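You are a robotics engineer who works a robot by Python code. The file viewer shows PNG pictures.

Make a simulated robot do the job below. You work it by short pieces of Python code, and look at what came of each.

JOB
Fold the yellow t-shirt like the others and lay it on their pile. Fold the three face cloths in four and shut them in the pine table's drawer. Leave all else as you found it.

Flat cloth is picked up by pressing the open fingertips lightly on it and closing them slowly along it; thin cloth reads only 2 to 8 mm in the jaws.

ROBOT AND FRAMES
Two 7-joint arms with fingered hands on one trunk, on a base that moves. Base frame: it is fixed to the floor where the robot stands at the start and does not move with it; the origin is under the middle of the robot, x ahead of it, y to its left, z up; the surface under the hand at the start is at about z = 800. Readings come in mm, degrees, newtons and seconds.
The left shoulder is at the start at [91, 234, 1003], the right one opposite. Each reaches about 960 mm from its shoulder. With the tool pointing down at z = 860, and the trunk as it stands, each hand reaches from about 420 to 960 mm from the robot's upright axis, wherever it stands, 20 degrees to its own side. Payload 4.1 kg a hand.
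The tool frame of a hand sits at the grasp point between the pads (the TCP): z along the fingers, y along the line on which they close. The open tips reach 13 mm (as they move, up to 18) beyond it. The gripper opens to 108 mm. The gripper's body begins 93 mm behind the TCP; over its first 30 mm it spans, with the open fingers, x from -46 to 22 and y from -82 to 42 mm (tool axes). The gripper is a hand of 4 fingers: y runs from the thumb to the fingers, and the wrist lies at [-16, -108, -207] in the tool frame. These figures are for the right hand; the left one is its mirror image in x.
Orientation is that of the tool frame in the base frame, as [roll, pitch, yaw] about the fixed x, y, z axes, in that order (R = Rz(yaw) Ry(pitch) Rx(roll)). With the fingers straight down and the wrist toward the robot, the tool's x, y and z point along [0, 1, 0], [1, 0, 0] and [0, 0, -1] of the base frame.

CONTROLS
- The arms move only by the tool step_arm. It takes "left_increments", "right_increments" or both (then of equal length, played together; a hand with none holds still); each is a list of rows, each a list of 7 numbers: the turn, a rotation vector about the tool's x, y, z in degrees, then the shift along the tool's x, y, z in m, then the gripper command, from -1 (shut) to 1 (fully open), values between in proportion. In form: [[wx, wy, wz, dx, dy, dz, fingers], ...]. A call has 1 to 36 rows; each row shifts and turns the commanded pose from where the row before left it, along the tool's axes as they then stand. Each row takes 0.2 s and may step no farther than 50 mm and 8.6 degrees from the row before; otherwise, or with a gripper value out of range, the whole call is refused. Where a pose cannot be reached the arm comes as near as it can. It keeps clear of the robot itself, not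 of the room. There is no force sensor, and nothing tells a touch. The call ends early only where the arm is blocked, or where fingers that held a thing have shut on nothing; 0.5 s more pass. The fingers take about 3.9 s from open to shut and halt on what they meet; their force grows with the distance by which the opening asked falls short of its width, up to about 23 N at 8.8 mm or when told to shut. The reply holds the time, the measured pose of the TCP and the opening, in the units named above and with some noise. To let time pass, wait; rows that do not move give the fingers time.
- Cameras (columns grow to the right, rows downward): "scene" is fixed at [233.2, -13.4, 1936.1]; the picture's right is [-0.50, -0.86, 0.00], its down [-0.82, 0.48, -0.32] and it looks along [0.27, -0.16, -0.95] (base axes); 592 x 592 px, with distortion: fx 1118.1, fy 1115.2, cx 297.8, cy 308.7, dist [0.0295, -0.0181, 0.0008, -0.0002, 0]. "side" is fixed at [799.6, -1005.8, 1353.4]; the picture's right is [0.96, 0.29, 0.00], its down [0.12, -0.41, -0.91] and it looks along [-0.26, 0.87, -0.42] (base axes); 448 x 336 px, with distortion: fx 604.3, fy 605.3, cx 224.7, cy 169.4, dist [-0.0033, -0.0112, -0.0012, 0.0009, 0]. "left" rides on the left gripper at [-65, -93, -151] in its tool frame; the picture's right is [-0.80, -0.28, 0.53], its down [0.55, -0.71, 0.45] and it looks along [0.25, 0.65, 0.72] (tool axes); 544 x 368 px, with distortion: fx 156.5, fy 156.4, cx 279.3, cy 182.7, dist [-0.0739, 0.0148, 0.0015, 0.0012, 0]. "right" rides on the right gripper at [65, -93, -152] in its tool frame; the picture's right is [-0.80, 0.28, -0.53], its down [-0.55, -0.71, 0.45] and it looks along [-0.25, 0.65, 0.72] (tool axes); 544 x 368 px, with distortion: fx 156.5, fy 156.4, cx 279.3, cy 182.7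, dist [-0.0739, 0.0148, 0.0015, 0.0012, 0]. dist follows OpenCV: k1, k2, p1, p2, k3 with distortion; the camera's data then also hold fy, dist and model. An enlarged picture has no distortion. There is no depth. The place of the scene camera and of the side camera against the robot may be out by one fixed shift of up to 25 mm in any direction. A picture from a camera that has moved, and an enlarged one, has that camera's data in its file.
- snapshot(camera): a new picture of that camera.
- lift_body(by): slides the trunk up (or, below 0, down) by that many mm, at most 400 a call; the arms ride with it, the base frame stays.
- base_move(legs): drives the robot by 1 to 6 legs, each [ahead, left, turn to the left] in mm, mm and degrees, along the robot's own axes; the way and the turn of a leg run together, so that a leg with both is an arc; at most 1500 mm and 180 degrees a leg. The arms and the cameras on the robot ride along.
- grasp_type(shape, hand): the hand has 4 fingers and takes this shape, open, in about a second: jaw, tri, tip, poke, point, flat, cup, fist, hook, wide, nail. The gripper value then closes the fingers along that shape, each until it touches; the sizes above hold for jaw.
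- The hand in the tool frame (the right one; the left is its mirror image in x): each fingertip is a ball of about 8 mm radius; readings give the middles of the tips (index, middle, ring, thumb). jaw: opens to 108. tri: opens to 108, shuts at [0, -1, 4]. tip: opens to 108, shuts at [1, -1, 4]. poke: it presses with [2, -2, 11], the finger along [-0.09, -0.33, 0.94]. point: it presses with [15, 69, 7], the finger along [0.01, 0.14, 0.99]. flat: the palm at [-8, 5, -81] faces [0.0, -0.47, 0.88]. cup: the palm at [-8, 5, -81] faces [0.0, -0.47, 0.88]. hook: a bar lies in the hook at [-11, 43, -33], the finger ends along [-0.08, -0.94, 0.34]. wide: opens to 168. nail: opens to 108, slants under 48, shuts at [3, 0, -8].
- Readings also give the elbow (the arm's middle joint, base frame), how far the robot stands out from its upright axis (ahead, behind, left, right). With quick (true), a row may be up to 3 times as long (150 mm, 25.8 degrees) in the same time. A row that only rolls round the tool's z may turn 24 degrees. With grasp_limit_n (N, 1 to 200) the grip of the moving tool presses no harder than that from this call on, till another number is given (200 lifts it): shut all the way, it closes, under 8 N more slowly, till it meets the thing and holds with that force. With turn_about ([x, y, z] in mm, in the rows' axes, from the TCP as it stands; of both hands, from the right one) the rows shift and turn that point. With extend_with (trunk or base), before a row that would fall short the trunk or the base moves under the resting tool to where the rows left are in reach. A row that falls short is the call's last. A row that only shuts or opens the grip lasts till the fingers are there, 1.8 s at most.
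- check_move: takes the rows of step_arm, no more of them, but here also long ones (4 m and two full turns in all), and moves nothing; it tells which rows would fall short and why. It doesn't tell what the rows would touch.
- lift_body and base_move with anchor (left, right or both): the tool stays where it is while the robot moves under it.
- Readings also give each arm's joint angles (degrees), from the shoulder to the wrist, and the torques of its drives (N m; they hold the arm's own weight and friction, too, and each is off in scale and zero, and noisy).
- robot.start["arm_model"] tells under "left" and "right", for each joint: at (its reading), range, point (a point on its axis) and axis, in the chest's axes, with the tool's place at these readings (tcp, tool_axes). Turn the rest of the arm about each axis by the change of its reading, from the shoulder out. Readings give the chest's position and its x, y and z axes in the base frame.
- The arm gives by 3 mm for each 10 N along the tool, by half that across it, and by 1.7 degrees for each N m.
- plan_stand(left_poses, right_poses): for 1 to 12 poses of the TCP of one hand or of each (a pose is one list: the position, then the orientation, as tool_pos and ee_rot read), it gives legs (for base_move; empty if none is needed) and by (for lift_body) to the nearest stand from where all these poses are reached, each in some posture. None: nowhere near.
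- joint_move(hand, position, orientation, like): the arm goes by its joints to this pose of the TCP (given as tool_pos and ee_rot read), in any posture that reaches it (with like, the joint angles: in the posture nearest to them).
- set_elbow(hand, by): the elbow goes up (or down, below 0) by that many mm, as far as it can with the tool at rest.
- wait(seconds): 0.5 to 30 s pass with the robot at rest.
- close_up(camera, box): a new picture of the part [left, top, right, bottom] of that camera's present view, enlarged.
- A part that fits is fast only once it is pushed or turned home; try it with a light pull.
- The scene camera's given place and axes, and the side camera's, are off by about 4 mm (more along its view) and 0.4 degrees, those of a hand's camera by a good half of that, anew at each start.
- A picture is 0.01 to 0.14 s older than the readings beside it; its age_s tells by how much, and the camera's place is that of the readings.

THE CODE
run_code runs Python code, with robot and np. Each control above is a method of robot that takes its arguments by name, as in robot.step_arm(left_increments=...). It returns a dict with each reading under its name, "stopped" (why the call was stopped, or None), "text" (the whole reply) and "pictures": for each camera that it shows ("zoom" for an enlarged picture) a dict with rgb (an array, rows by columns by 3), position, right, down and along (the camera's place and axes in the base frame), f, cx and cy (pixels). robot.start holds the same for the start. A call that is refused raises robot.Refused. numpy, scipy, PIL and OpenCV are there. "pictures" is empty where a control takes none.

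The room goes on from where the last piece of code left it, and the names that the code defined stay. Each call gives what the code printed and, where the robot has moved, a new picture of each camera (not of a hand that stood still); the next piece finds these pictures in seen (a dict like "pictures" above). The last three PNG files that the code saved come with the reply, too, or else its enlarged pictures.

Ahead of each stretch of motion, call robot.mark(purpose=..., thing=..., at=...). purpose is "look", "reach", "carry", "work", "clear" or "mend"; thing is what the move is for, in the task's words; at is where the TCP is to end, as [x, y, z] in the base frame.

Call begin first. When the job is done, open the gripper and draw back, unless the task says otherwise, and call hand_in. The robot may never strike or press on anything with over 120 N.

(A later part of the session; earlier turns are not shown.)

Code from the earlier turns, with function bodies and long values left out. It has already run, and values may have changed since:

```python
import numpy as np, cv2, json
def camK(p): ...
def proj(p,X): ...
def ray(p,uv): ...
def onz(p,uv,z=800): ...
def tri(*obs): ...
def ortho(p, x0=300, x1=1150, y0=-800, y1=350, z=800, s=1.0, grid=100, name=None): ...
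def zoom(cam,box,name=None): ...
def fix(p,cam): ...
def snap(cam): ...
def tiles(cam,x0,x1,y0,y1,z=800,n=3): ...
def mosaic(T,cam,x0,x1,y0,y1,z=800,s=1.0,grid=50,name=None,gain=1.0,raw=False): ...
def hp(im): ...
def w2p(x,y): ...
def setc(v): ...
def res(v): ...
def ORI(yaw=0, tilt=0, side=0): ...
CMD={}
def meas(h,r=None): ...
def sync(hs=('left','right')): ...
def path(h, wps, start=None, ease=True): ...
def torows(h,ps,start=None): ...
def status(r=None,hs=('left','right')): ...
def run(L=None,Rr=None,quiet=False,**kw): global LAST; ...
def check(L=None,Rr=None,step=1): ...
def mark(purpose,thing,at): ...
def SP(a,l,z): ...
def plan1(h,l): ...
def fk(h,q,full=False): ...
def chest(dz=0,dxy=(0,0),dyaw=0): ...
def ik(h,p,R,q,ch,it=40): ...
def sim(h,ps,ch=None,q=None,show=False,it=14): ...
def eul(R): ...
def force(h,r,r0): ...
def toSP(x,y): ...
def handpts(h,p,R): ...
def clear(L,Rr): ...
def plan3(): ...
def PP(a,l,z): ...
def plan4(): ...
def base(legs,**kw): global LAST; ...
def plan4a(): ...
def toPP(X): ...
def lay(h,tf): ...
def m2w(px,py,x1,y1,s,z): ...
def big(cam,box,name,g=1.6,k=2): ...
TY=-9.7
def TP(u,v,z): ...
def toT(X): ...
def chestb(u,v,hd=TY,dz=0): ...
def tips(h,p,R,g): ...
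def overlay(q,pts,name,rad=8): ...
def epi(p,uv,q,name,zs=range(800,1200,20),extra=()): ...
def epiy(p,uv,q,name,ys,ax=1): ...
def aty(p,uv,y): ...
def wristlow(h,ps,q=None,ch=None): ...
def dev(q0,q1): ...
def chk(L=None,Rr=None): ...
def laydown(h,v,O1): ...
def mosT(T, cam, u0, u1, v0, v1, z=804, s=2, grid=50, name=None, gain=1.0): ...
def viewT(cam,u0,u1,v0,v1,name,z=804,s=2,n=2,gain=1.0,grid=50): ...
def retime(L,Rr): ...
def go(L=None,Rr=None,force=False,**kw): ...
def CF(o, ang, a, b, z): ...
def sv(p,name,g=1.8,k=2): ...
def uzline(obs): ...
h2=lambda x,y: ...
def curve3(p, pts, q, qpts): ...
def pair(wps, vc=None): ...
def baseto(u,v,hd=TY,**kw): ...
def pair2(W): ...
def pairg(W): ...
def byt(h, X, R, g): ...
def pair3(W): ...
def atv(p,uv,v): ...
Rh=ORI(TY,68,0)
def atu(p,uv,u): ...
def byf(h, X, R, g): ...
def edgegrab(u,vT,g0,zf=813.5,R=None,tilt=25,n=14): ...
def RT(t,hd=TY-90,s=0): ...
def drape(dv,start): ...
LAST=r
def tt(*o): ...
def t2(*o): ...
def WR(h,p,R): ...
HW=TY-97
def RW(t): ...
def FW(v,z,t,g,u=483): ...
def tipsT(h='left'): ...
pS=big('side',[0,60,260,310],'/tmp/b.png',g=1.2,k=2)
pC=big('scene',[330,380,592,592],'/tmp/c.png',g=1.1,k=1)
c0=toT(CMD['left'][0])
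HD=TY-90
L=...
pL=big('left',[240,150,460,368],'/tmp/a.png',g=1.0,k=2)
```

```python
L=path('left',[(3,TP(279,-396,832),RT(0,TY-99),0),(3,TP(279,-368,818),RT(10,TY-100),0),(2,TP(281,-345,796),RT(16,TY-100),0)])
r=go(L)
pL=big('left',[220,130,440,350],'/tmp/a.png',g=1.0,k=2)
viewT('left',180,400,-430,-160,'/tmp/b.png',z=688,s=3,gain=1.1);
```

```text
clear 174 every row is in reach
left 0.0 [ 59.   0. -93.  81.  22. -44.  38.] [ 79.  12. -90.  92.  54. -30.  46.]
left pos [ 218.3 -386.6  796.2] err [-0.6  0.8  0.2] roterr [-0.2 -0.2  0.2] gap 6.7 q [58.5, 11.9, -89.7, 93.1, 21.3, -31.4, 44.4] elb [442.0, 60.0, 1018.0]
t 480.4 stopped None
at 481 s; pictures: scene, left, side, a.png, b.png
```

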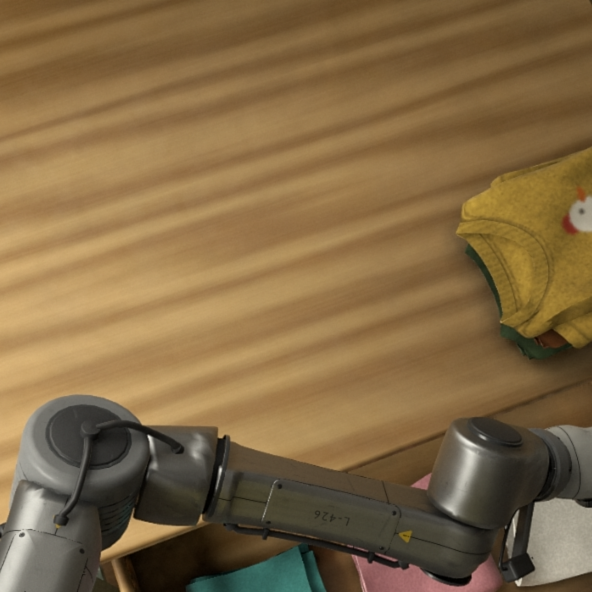

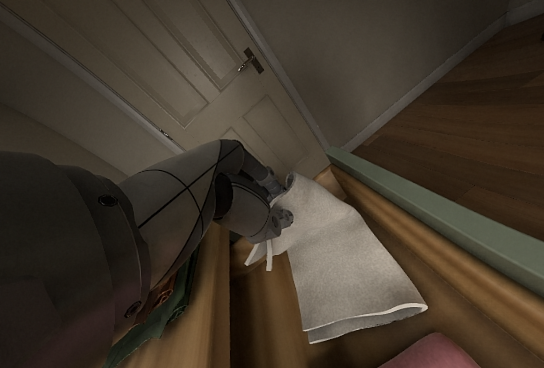

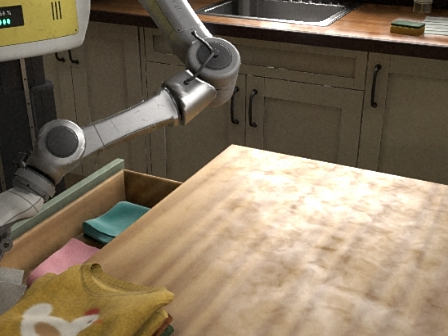

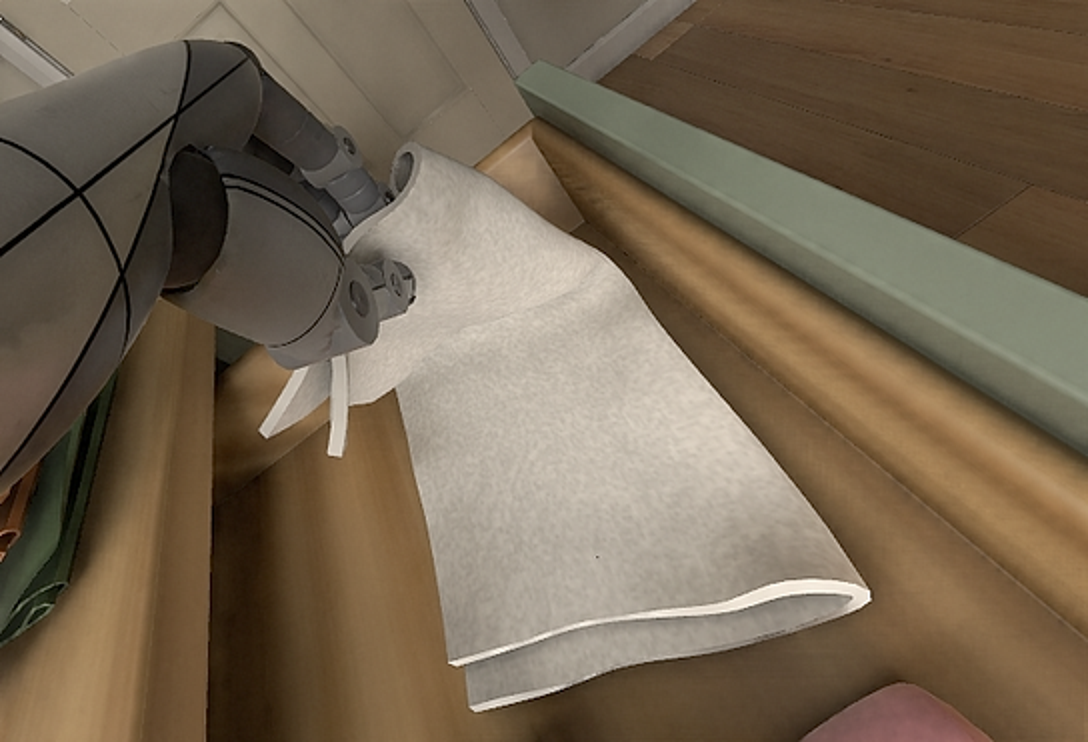

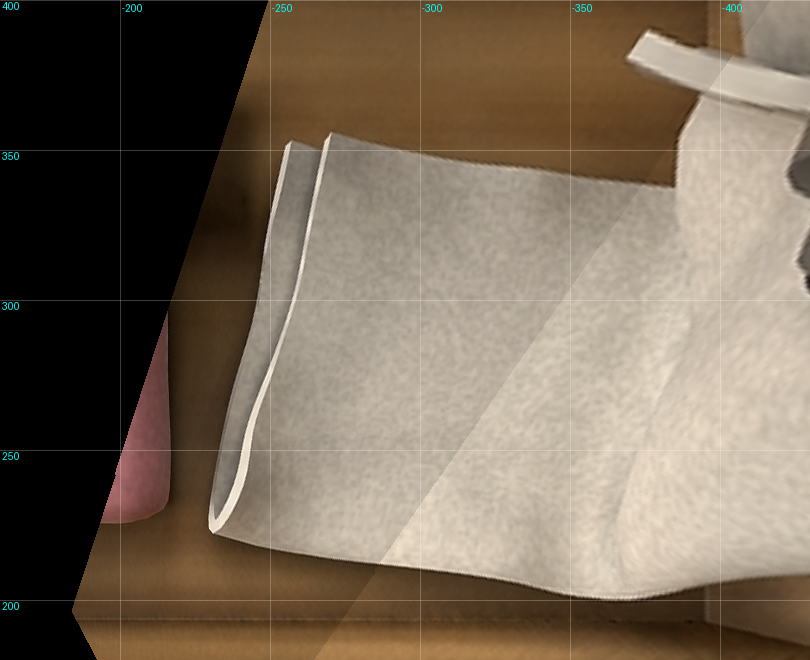

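```python
HD=TY-103
L=path('left',[(2,TP(282,-312,766),RT(21,TY-102),0),(4,TP(285,-267,726),RT(27,HD),0)])
r=go(L)
pL=big('left',[200,110,420,330],'/tmp/a.png',g=1.2,k=2)
viewT('left',180,400,-430,-160,'/tmp/b.png',z=690,s=3,gain=1.3);
viewT('scene',180,400,-430,-160,'/tmp/c.png',z=700,s=3,gain=1.2);
```

```text
clear 118 every row is in reach
left 0.0 [ 40.  13. -90.  92.   7. -28.  37.] [ 56.  20. -86.  93.  19. -12.  43.]
left pos [ 236.2 -310.6  725.1] err [ 0.3  0.6 -0.9] roterr [ 0.1  0.1 -0. ] gap 6.7 q [39.8, 20.4, -86.3, 92.4, 7.3, -13.0, 36.5] elb [423.0, 175.0, 938.0]
t 482.6 stopped None
at 483 s; pictures: scene, left, side, a.png, b.png, c.png
```

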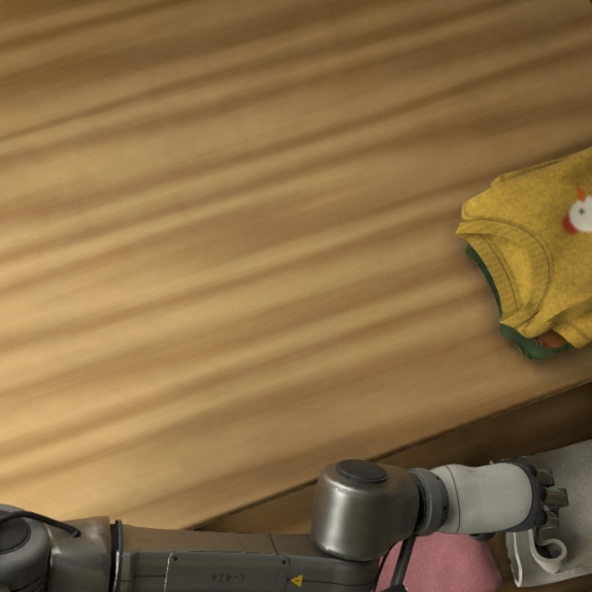

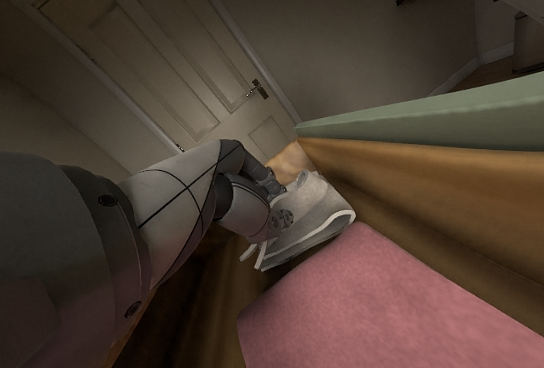

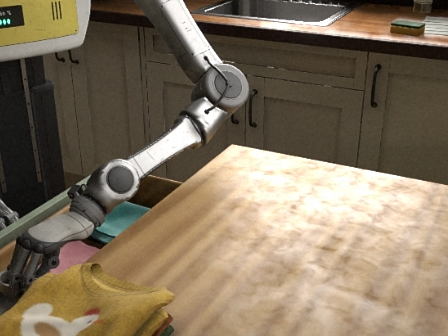

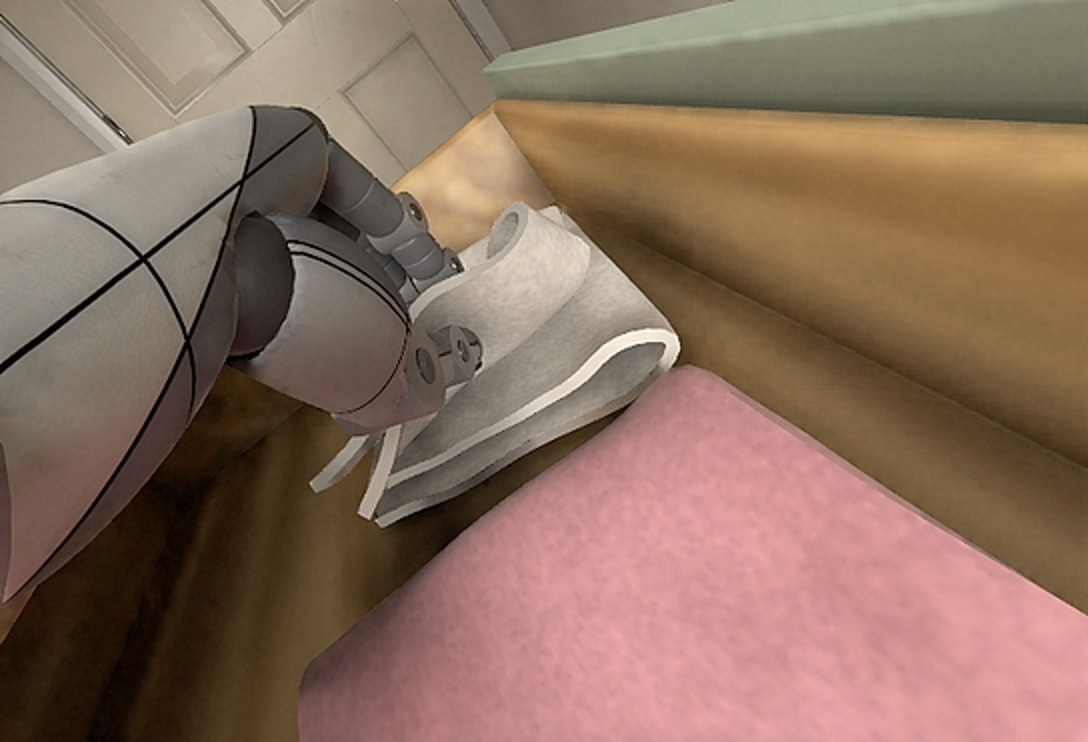

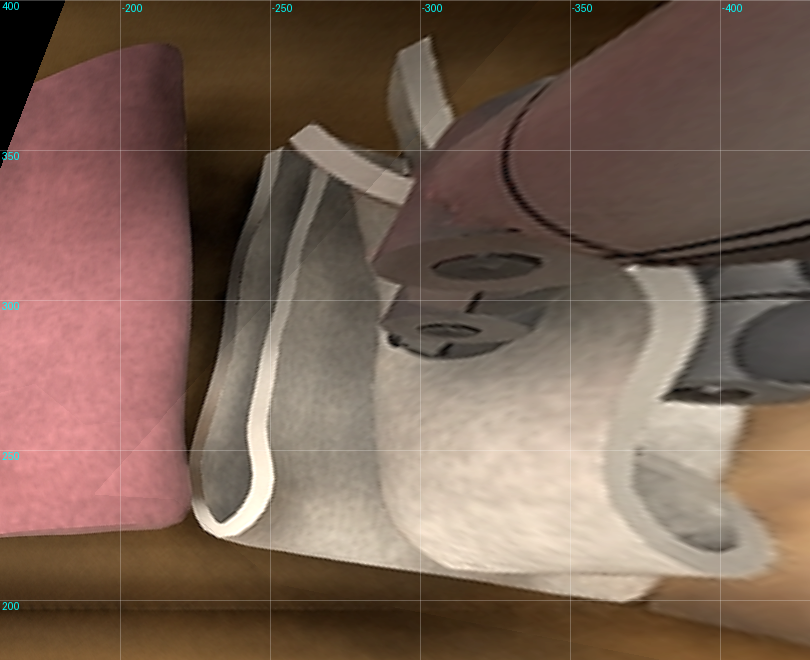

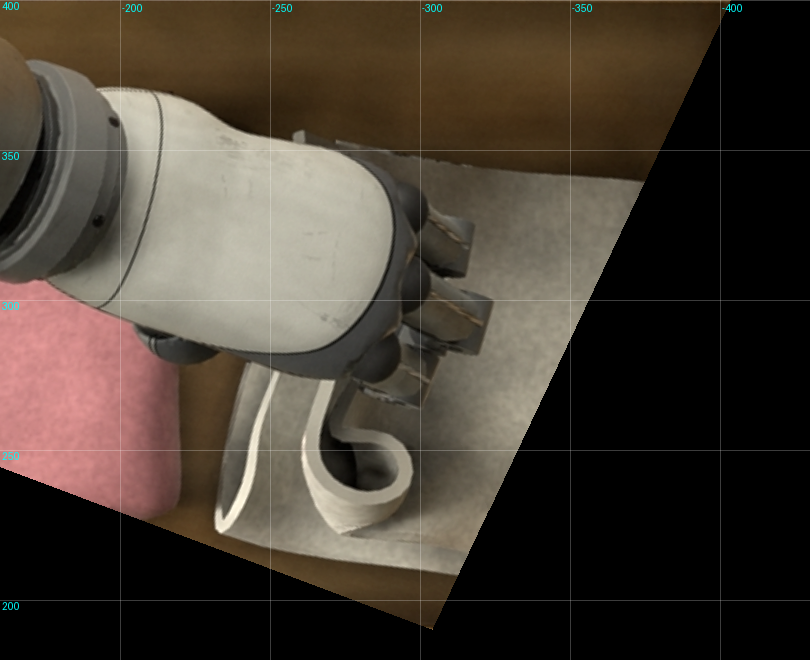

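```python
L=path('left',[(3,TP(285,-261,727),RT(26,HD),16),(3,TP(286,-249,732),RT(23,HD),30),(3,TP(287,-239,768),RT(16,HD),42),(5,TP(300,-235,900),RT(0,TY-92),60)])
mark('clear','white face cloth',TP(300,-235,900))
r=go(L)
pL=big('left',[220,110,440,330],'/tmp/a.png',g=1.1,k=2)
viewT('left',180,400,-430,-60,'/tmp/b.png',z=700,s=3,gain=1.2);
pS=big('side',[0,180,200,330],'/tmp/c.png',g=1.2,k=2)
```

```text
clear 118 every row is in reach
left 0.0 [ 40.  20. -93.  92.   8. -56.  37.] [ 74.  26. -86. 120.  40. -13.  55.]
left pos [ 255.6 -281.3  899.7] err [-0.5  0.9 -0.3] roterr [ 0.1  0.1 -0.2] gap 56.8 q [74.9, 25.7, -89.4, 120.6, 39.7, -55.6, 55.8] elb [516.0, 80.0, 1143.0]
t 486.1 stopped None
at 486 s; pictures: scene, left, side, a.png, b.png, c.png
```

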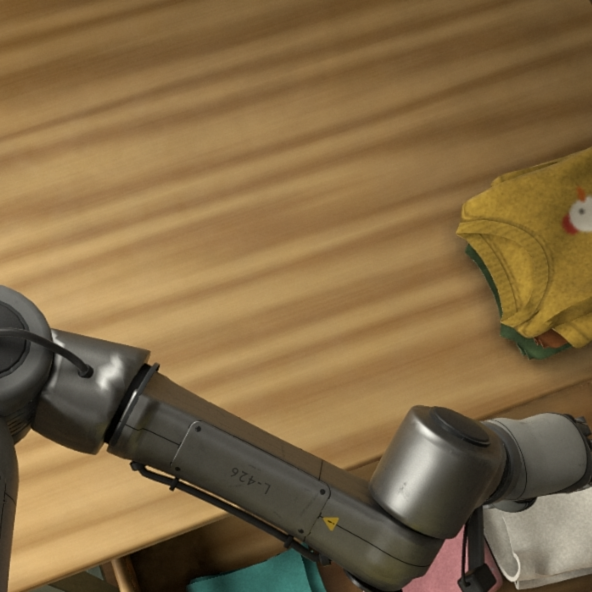

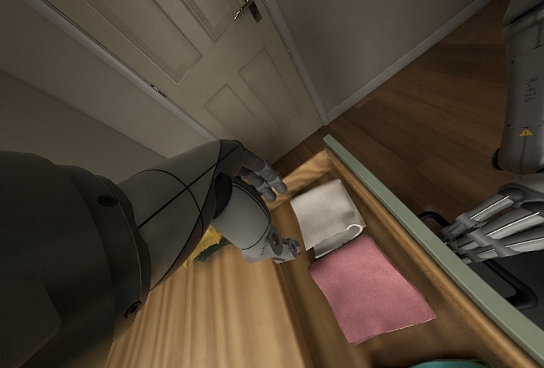

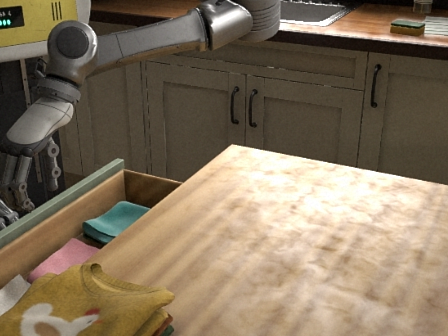

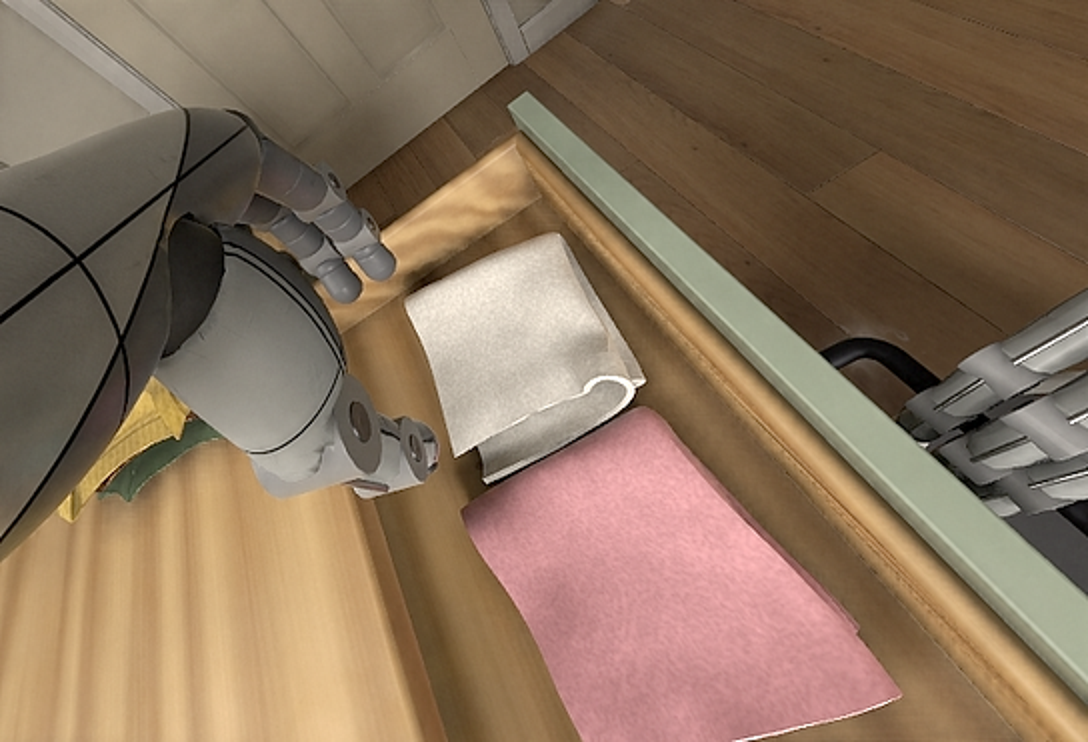

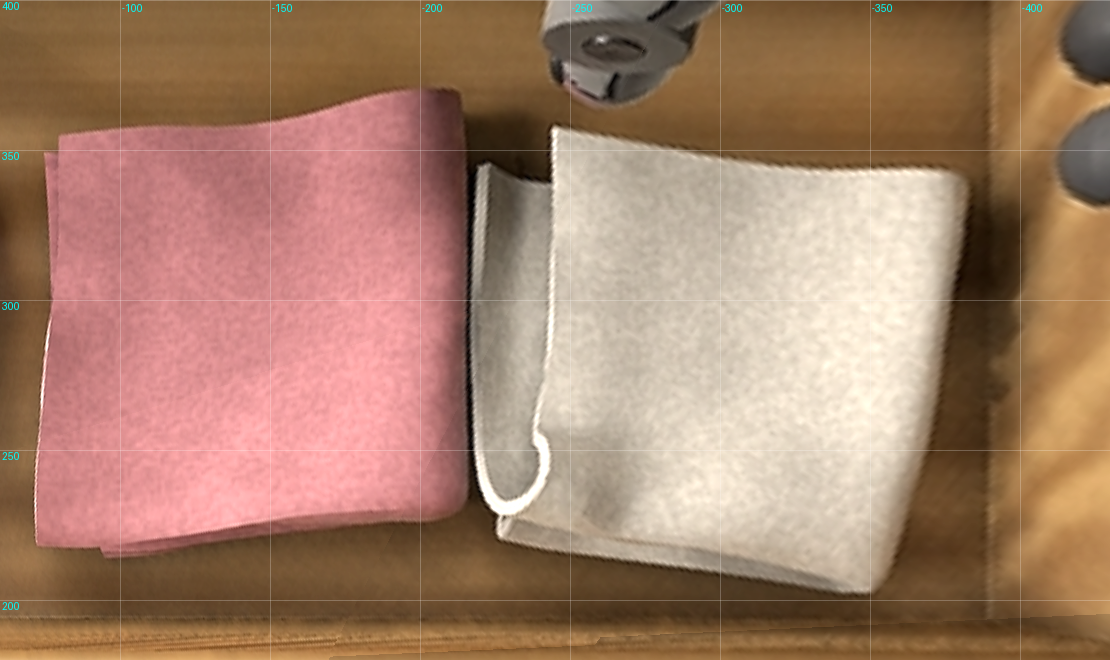

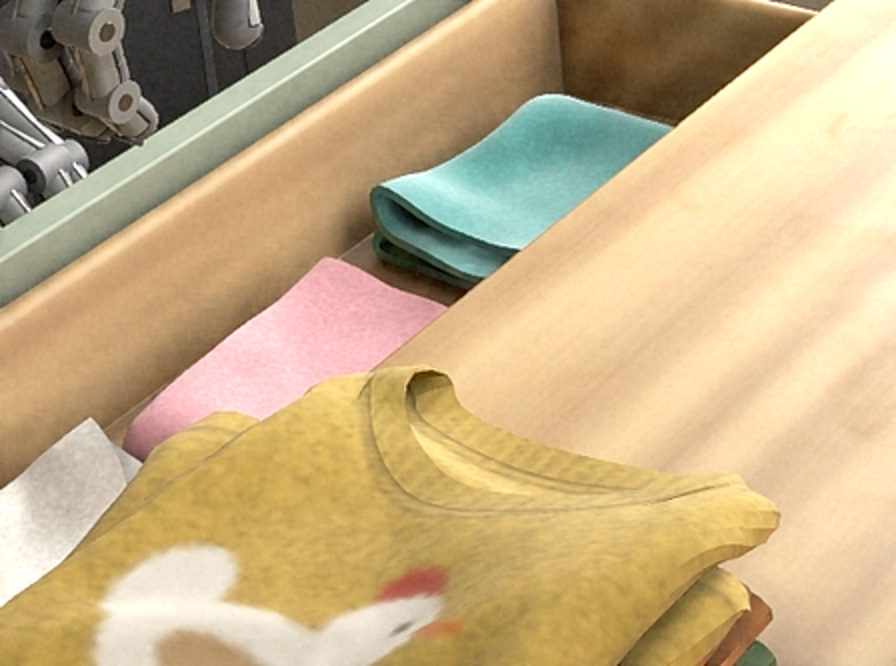

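```python
print('white tube top',[np.round(atv(pS,(92,418),v)) for v in (-240,-250)])
print('teal',np.round(atv(pS,(385,183),-22)),np.round(atv(pS,(550,95),95)),'pink',np.round(atv(pS,(328,258),-75)))
pL=big('left',[285,175,380,270],'/tmp/a.png',g=1.1,k=2)
pC=big('scene',[462,470,592,592],'/tmp/b.png',g=1.1,k=1)
print(toT(CMD['right'][0]),LAST['right_joint angles'],(CMD['right'][1]*Rh.inv()).as_rotvec(degrees=True))
```

```text
white tube top [array([ 242., -240.,  732.]), array([ 253., -250.,  742.])]
teal [212. -22. 716.] [221.  95. 709.] pink [220. -75. 708.]
[ 137.4 -124.1  712.5] [-1.8, 43.2, -85.5, 86.1, -120.4, -82.2, 143.1] [-0.23098091 -0.16324117 -0.09965073]
at 486 s; pictures: a.png, b.png
```

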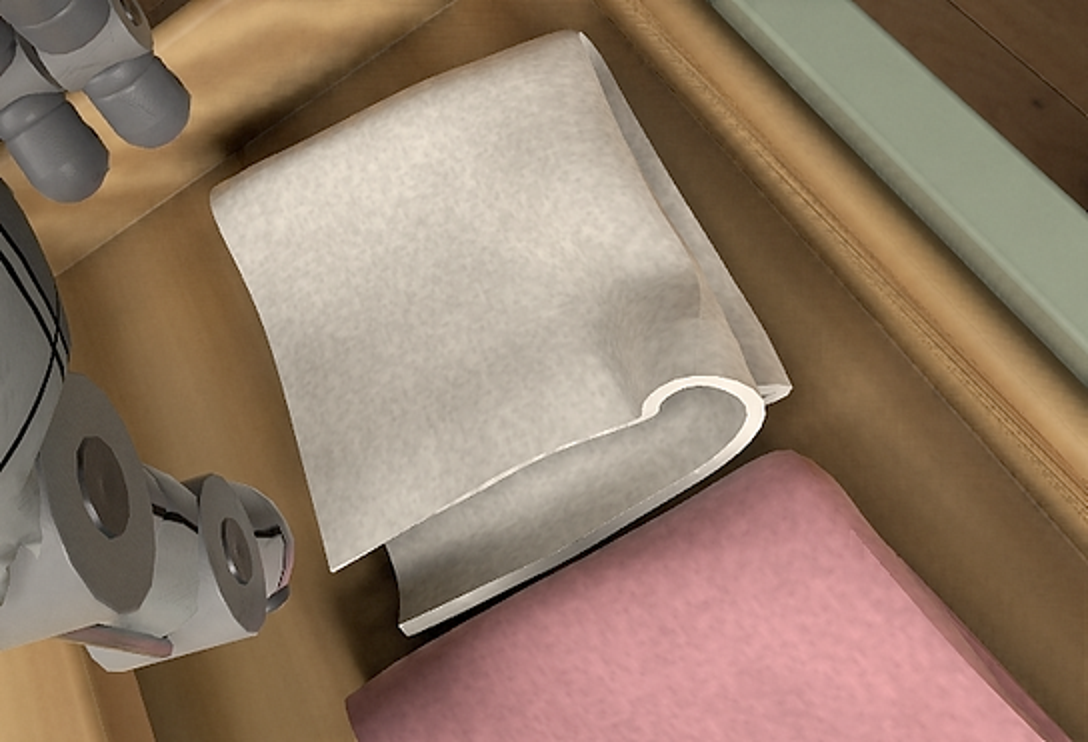

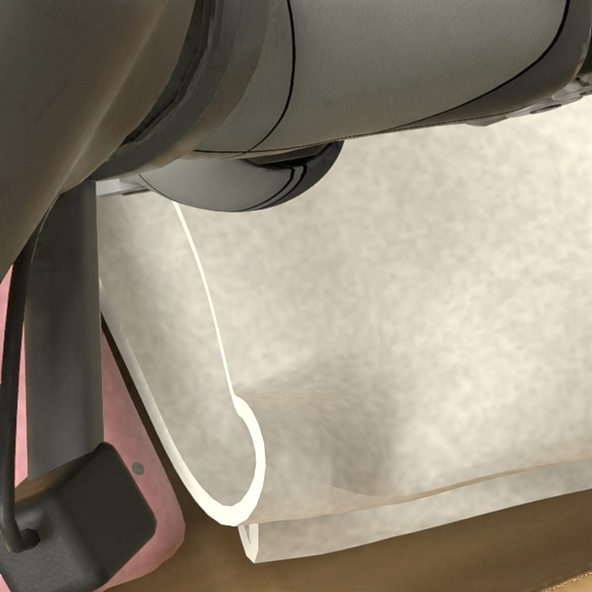

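```python
Rr=path('right',[(3,TP(160,-124,714.5),Rh,0),(15,TP(366,-124,715),Rh,0),(5,TP(388,-124,715.2),Rh,0)])
L=path('left',[(6,TP(340,-90,965),RT(0,TY-82),85),(8,TP(380,70,990),RT(0,TY-62),108)])
print(sim('right',Rr,show=6));print(sim('left',L,show=4))
mark('work',"pine table's drawer",TP(388,-124,715.2))
r=go(L,Rr)
print(toT(meas('right')[0]),LAST['right_fingertips'],LAST['right_joint torques'])
pR=big('right',[120,40,544,368],'/tmp/a.png',g=1.6,k=2)
```

```text
0 [ 118. -146.  713.] [  -1.   43.  -86.   86. -119.  -82.  143.] 0.0 0.0 elb [-242. -332.  914.] wr [-113. -123.  690.]
6 [ 187. -158.  715.] [   6.   40.  -86.   85. -113.  -78.  142.] 0.0 0.0 elb [-195. -342.  903.] wr [ -45. -134.  692.]
12 [ 284. -174.  715.] [  14.   34.  -85.   80. -107.  -73.  142.] 0.0 0.0 elb [-127. -346.  893.] wr [  52. -151.  692.]
18 [ 346. -185.  715.] [  19.   30.  -85.   75. -103.  -71.  144.] 0.0 0.0 elb [ -80. -344.  891.] wr [ 114. -162.  692.]
22 [ 362. -188.  715.] [  21.   29.  -85.   73. -102.  -70.  145.] 0.0 0.0 elb [ -66. -343.  892.] wr [ 130. -164.  692.]
(np.float64(0.0), array([  -1.,   29.,  -87.,   73., -119.,  -82.,  142.]), array([  21.,   43.,  -84.,   86., -102.,  -70.,  145.]), np.float64(1.0))
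0 [ 260. -275.  904.] [ 75.  27. -89. 121.  40. -56.  56.] 0.0 0.0 elb [ 518.   86. 1145.] wr [ 296. -172. 1111.]
4 [ 309. -170.  957.] [ 74.  45. -86. 140.  39. -62.  62.] 0.0 0.0 elb [ 556.  194. 1181.] wr [ 332.  -64. 1164.]
8 [352. -74. 979.] [ 72.  65. -88. 142.  35. -61.  69.] 101.9 11.9 elb [ 554.  322. 1226.] wr [ 418.   14. 1171.]
12 [385.   1. 989.] [  78.   87. -101.  142.   28.  -54.   75.] 184.3 20.6 elb [ 503.  438. 1298.] wr [ 482.  117. 1185.]
13 [386.   5. 990.] [  82.   88. -106.  142.   27.  -53.   76.] 187.3 20.8 elb [ 498.  442. 1309.] wr [ 483.  124. 1187.]
(np.float64(291.4), array([  72.,   27., -106.,  121.,   27.,  -62.,   56.]), array([ 82.,  88., -86., 142.,  40., -53.,  76.]), np.float64(6.0))
clear 209 left hand would fall short: row 9, 10, 11, 12, 13 (row 9: joint 3, 4 at its end (1 is at the shoulder); short by 9.0 mm and 1.0 degrees; ano
left 297.2 [  70.   27. -120.  121.   22.  -63.   56.] [ 94.  88. -86. 142.  40. -49.  81.]
right 0.0 [  -1.   28.  -85.   74. -120.  -82.  143.] [  17.   43.  -77.   87. -108.  -65.  146.]
NOT RUN
[ 137.8 -124.4  711.9] [[2.9, 7.2, 4.3], [-10.2, 1.6, 0.9], [-27.1, 3.3, 0.0], [1.9, -2.9, 1.0]] [0.63, 7.17, 0.78, 7.76, -0.73, -1.54, 0.09]
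at 486 s; pictures: scene, side, a.png
```

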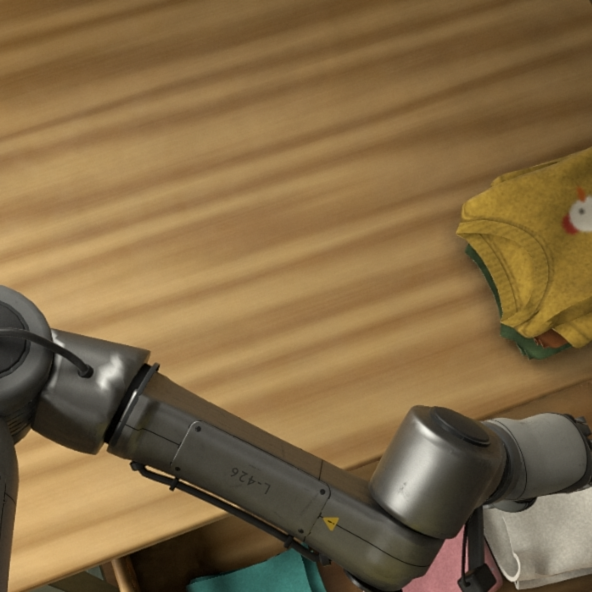

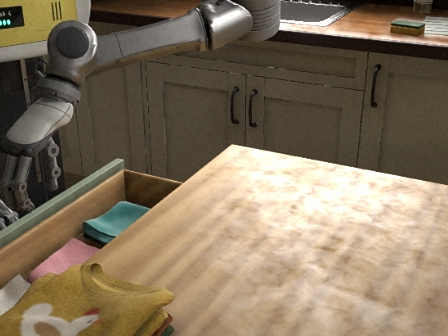

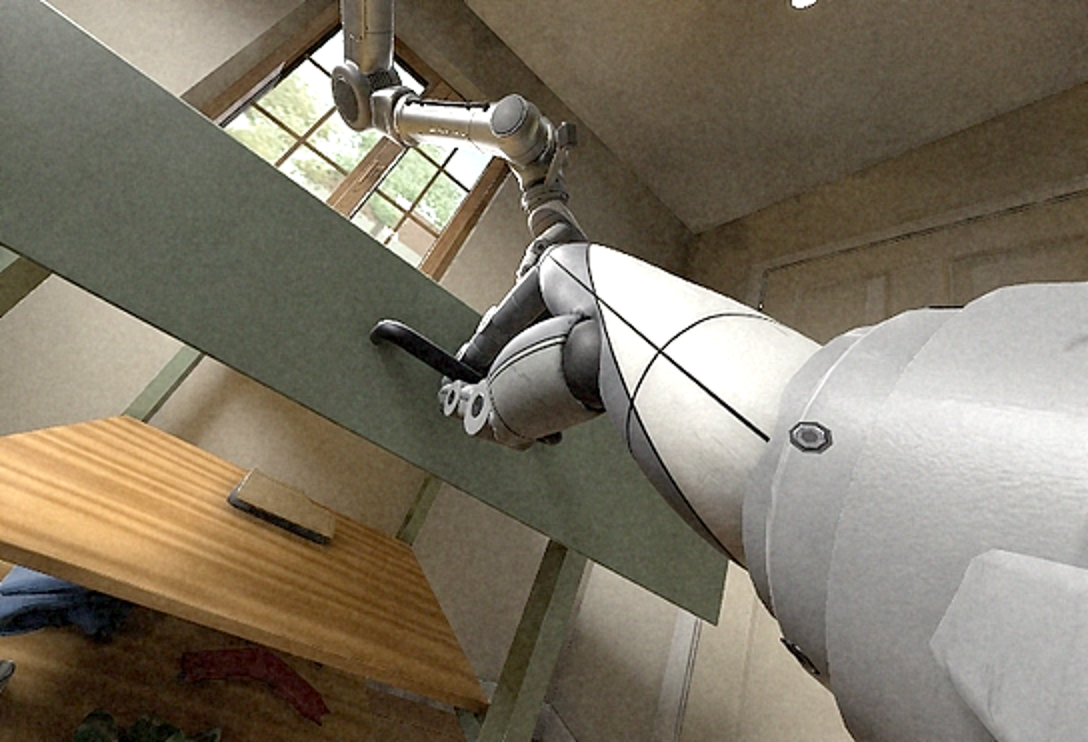

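```python
L=path('left',[(8,TP(380,-130,980),RT(0,TY-84),108)])
r=go(L,Rr)
print(toT(meas('right')[0]),LAST['right_fingertips'],LAST['right_joint torques'])
pR=big('right',[60,20,544,368],'/tmp/a.png',g=1.6,k=2)
pL=big('left',[240,60,544,368],'/tmp/b.png',g=1.6,k=2)
```

```text
clear 168 every row is in reach
left 0.0 [ 75.  26. -89. 121.  40. -56.  56.] [ 78.  48. -84. 135.  48. -55.  57.]
right 0.0 [  -1.   28.  -85.   74. -120.  -82.  143.] [  17.   43.  -77.   87. -108.  -65.  146.]
left pos [ 352.2 -191.5  980. ] err [-0.5  0.7  0. ] roterr [-0.2  0.  -0.1] gap 104.8 q [77.9, 47.9, -84.1, 135.8, 47.4, -56.2, 56.3] elb [561.0, 203.0, 1216.0]
right pos [ 359.7 -187.4  712.6] err [-1.9  0.2 -2.6] roterr [-0.  -0.1  0.1] gap 0.0 q [16.4, 28.4, -77.2, 73.4, -108.9, -65.6, 146.1] elb [-89.0, -328.0, 882.0]
t 491.1 stopped None
[ 386.1 -124.1  712.6] [[7.8, 5.4, 3.3], [-10.7, 1.7, 2.2], [-26.9, -1.9, -1.7], [2.1, -3.5, 2.2]] [14.32, -0.74, 6.66, 9.93, -0.51, -1.9, 0.19]
at 491 s; pictures: scene, right, left, side, a.png, b.png
```

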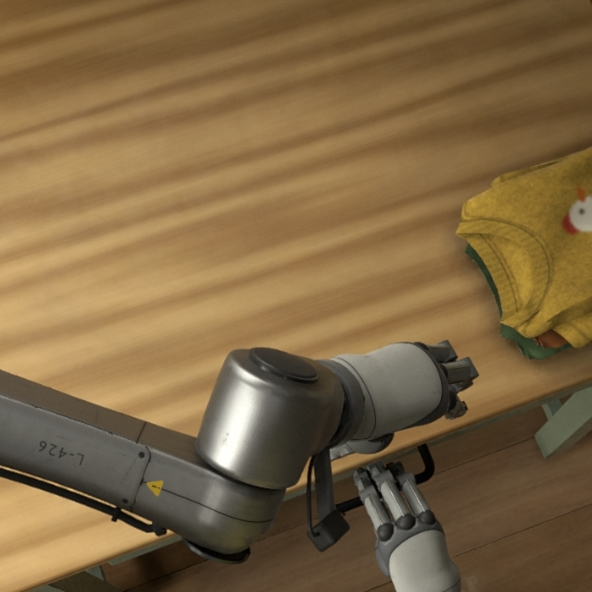

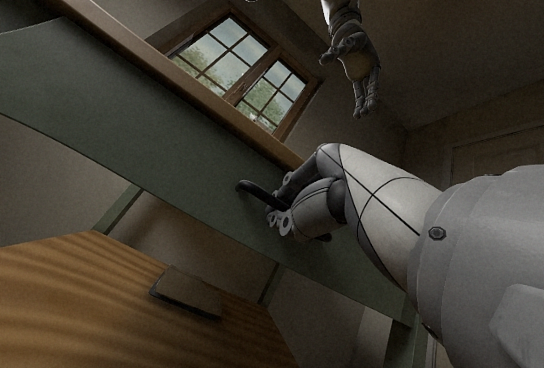

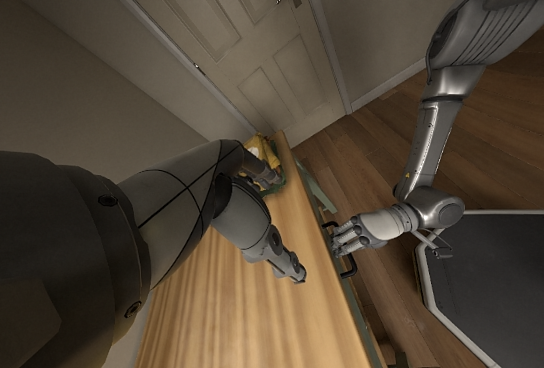

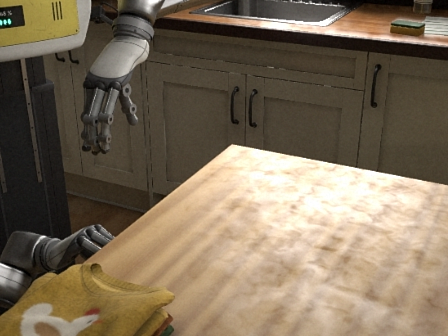

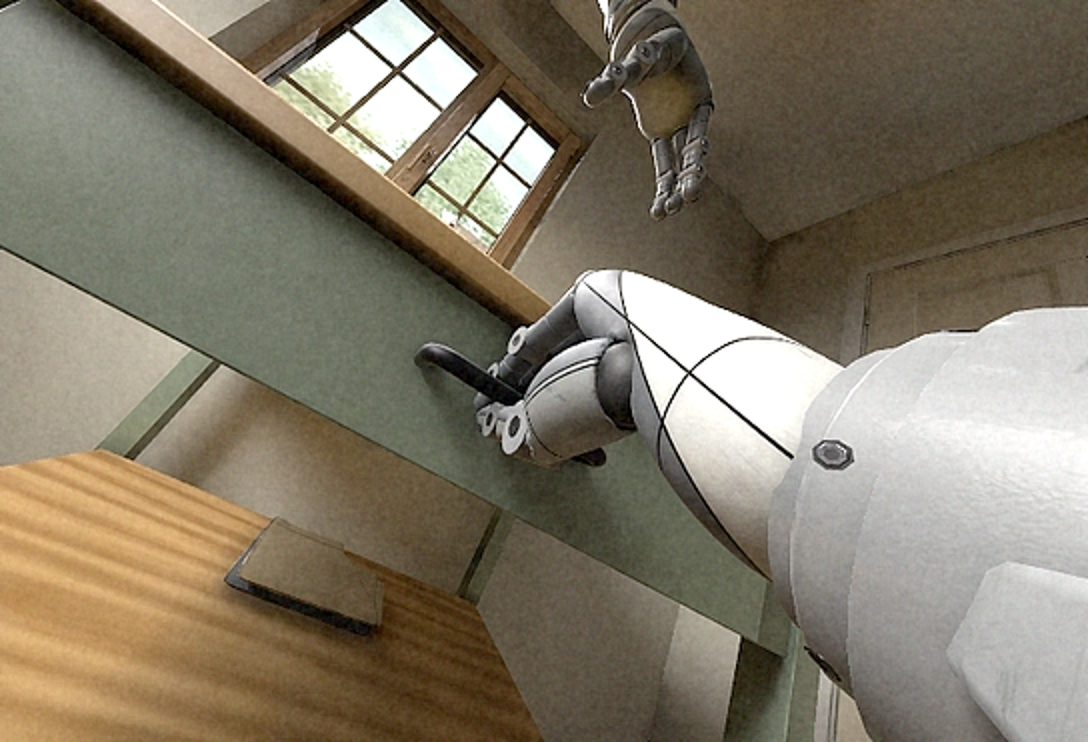

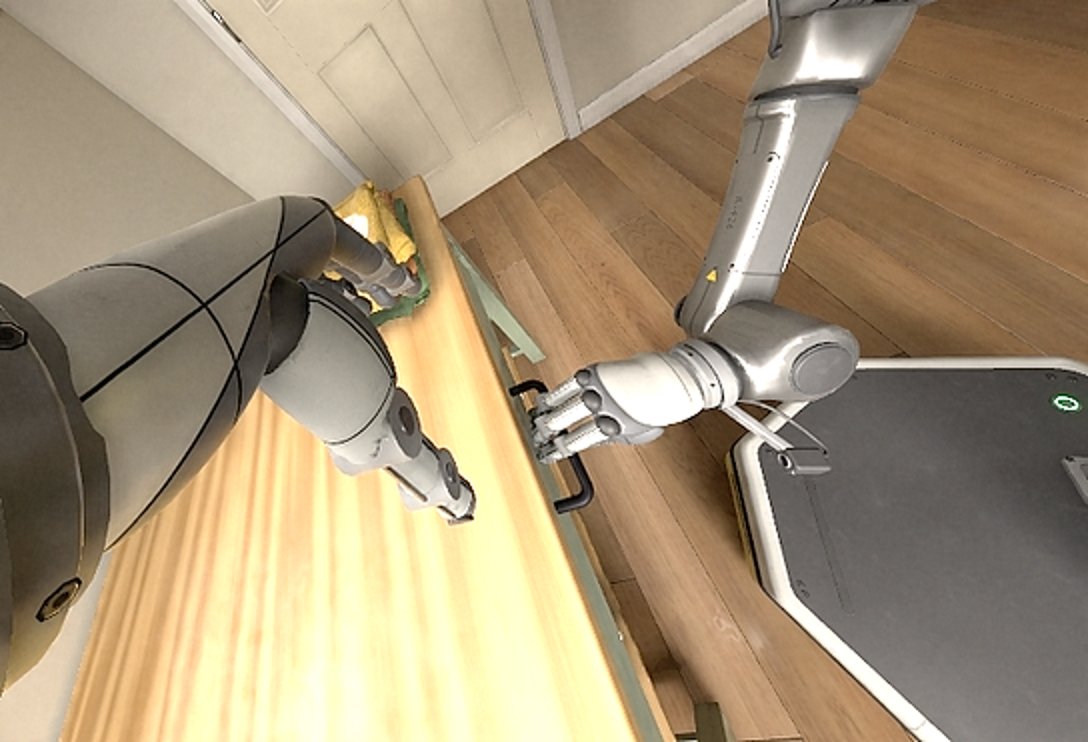

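```python
pR=big('right',[0,0,130,130],'/tmp/a.png',g=2.4,k=1)
pL=big('left',[300,205,410,368],'/tmp/b.png',g=1.6,k=2)
pC=big('scene',[290,400,470,540],'/tmp/c.png',g=1.5,k=2)
bar=[TP(376.8,v,719) for v in (-170,-80)];print(np.round(proj(pC,bar)),np.round(proj(pL,bar)))
fr=[TP(412.2,v,662) for v in (-170,-80,100,160)];print(np.round(proj(pC,fr)),np.round(proj(pL,fr)))
```

```text
[[786. 586.]
 [275. 779.]] [[429. 106.]
 [500. 268.]]
[[  677.   454.]
 [  192.   637.]
 [ -802.  1010.]
 [-1141.  1138.]] [[ 406.  144.]
 [ 464.  290.]
 [ 650.  758.]
 [ 751. 1010.]]
at 491 s; pictures: a.png, b.png, c.png
```

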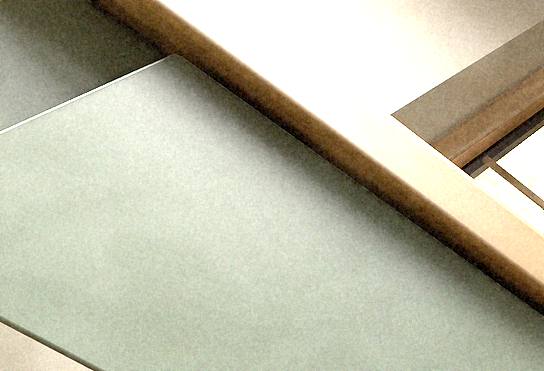

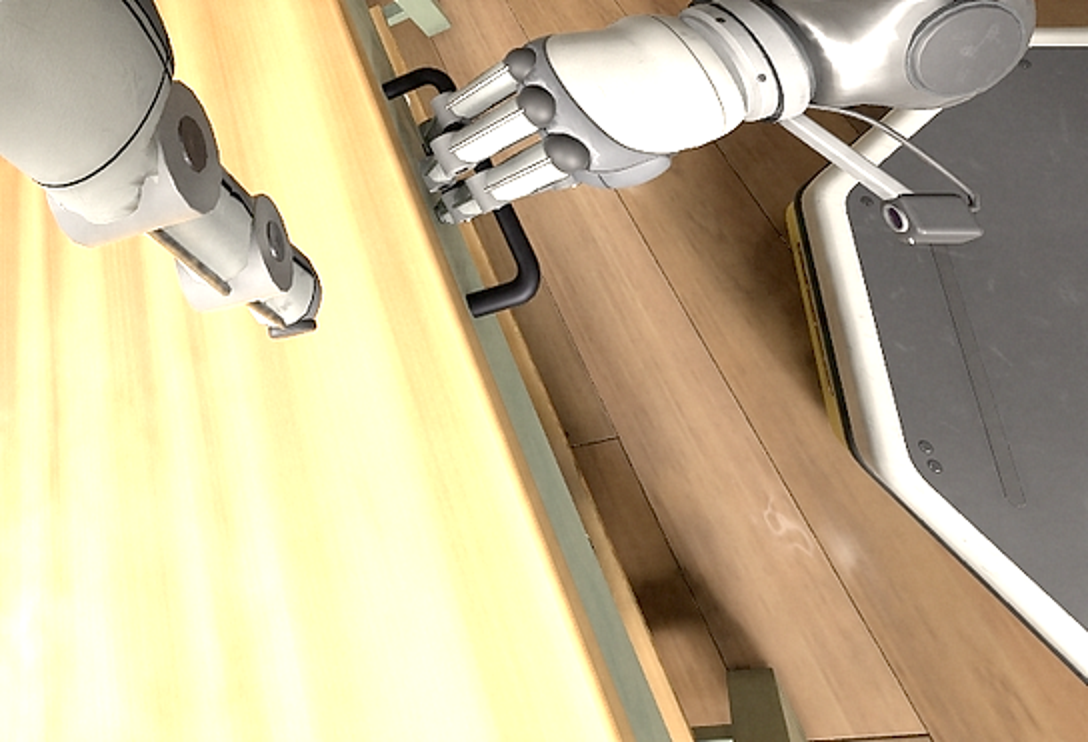

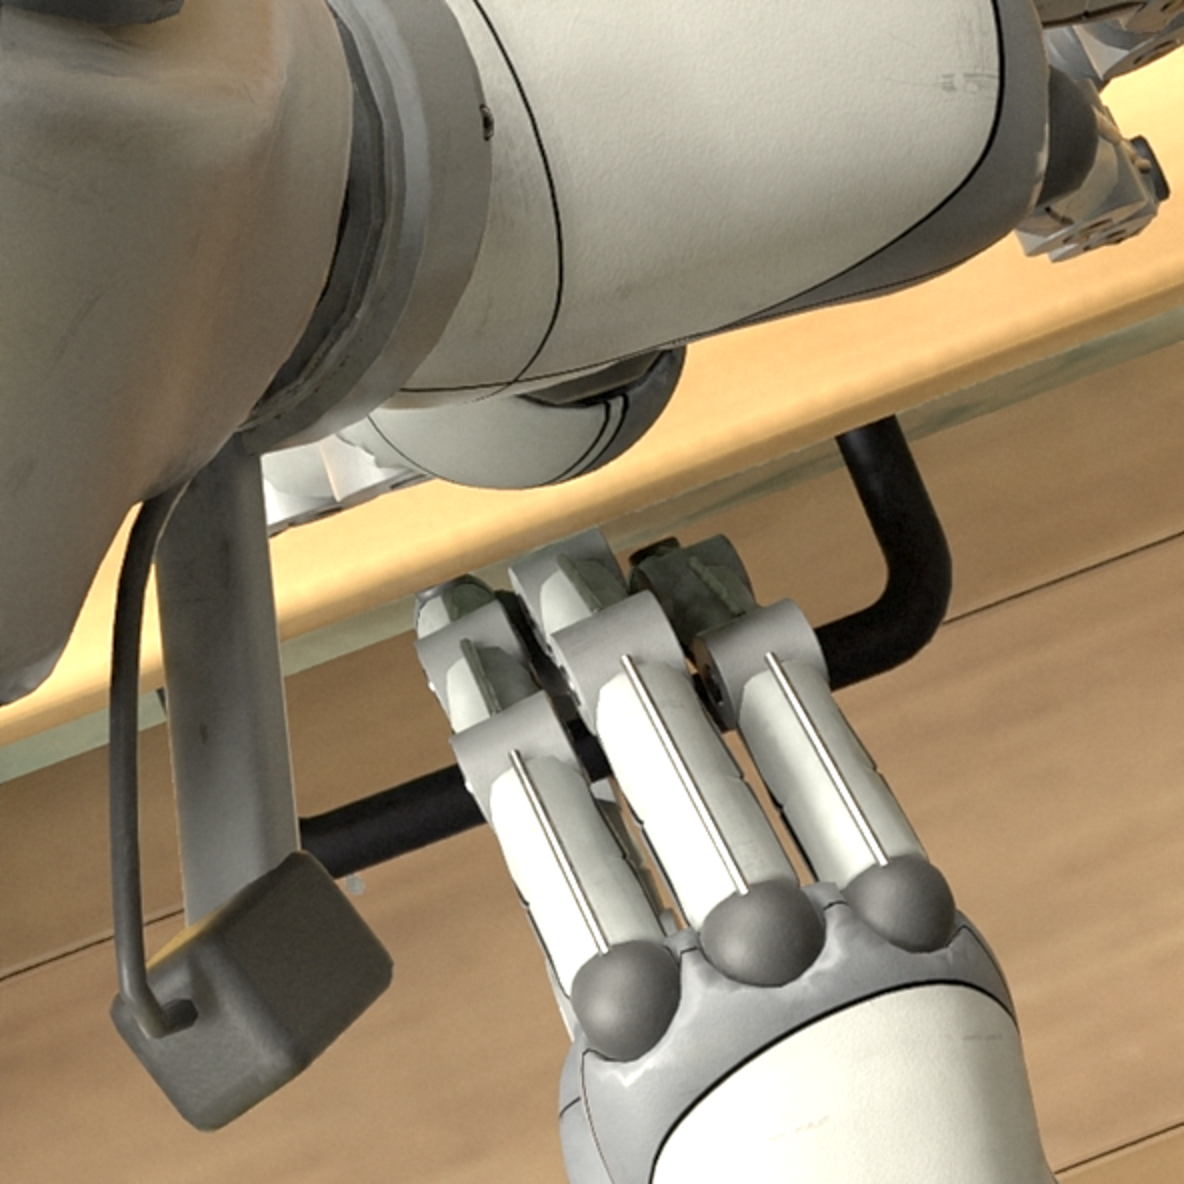

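```python
mark('work',"pine table's drawer",TP(403,-124,715))
Rr=path('right',[(5,TP(403,-124,715),Rh,0)])
r=go(None,Rr)
print(toT(meas('right')[0]),LAST['right_fingertips'],LAST['right_joint torques'])
pC=big('scene',[290,400,470,540],'/tmp/c.png',g=1.5,k=2)
pR=big('right',[0,0,130,130],'/tmp/a.png',g=2.4,k=1)
```

```text
clear 164 every row is in reach
right 0.0 [  17.   27.  -77.   72. -108.  -65.  146.] [  18.   28.  -77.   73. -108.  -64.  147.]
right pos [ 372.6 -189.6  712.4] err [-3.7  0.5 -2.6] roterr [-0.  -0.1  0.1] gap 0.0 q [17.5, 27.4, -76.9, 71.8, -108.6, -65.0, 146.7] elb [-78.0, -327.0, 882.0]
t 492.6 stopped None
[ 399.2 -124.1  712.4] [[7.8, 5.4, 3.3], [-10.7, 1.7, 2.2], [-26.9, -1.9, -1.7], [2.1, -3.5, 2.2]] [16.42, -0.78, 7.74, 9.77, -0.01, -1.76, 0.13]
at 493 s; pictures: scene, right, side, c.png, a.png
```

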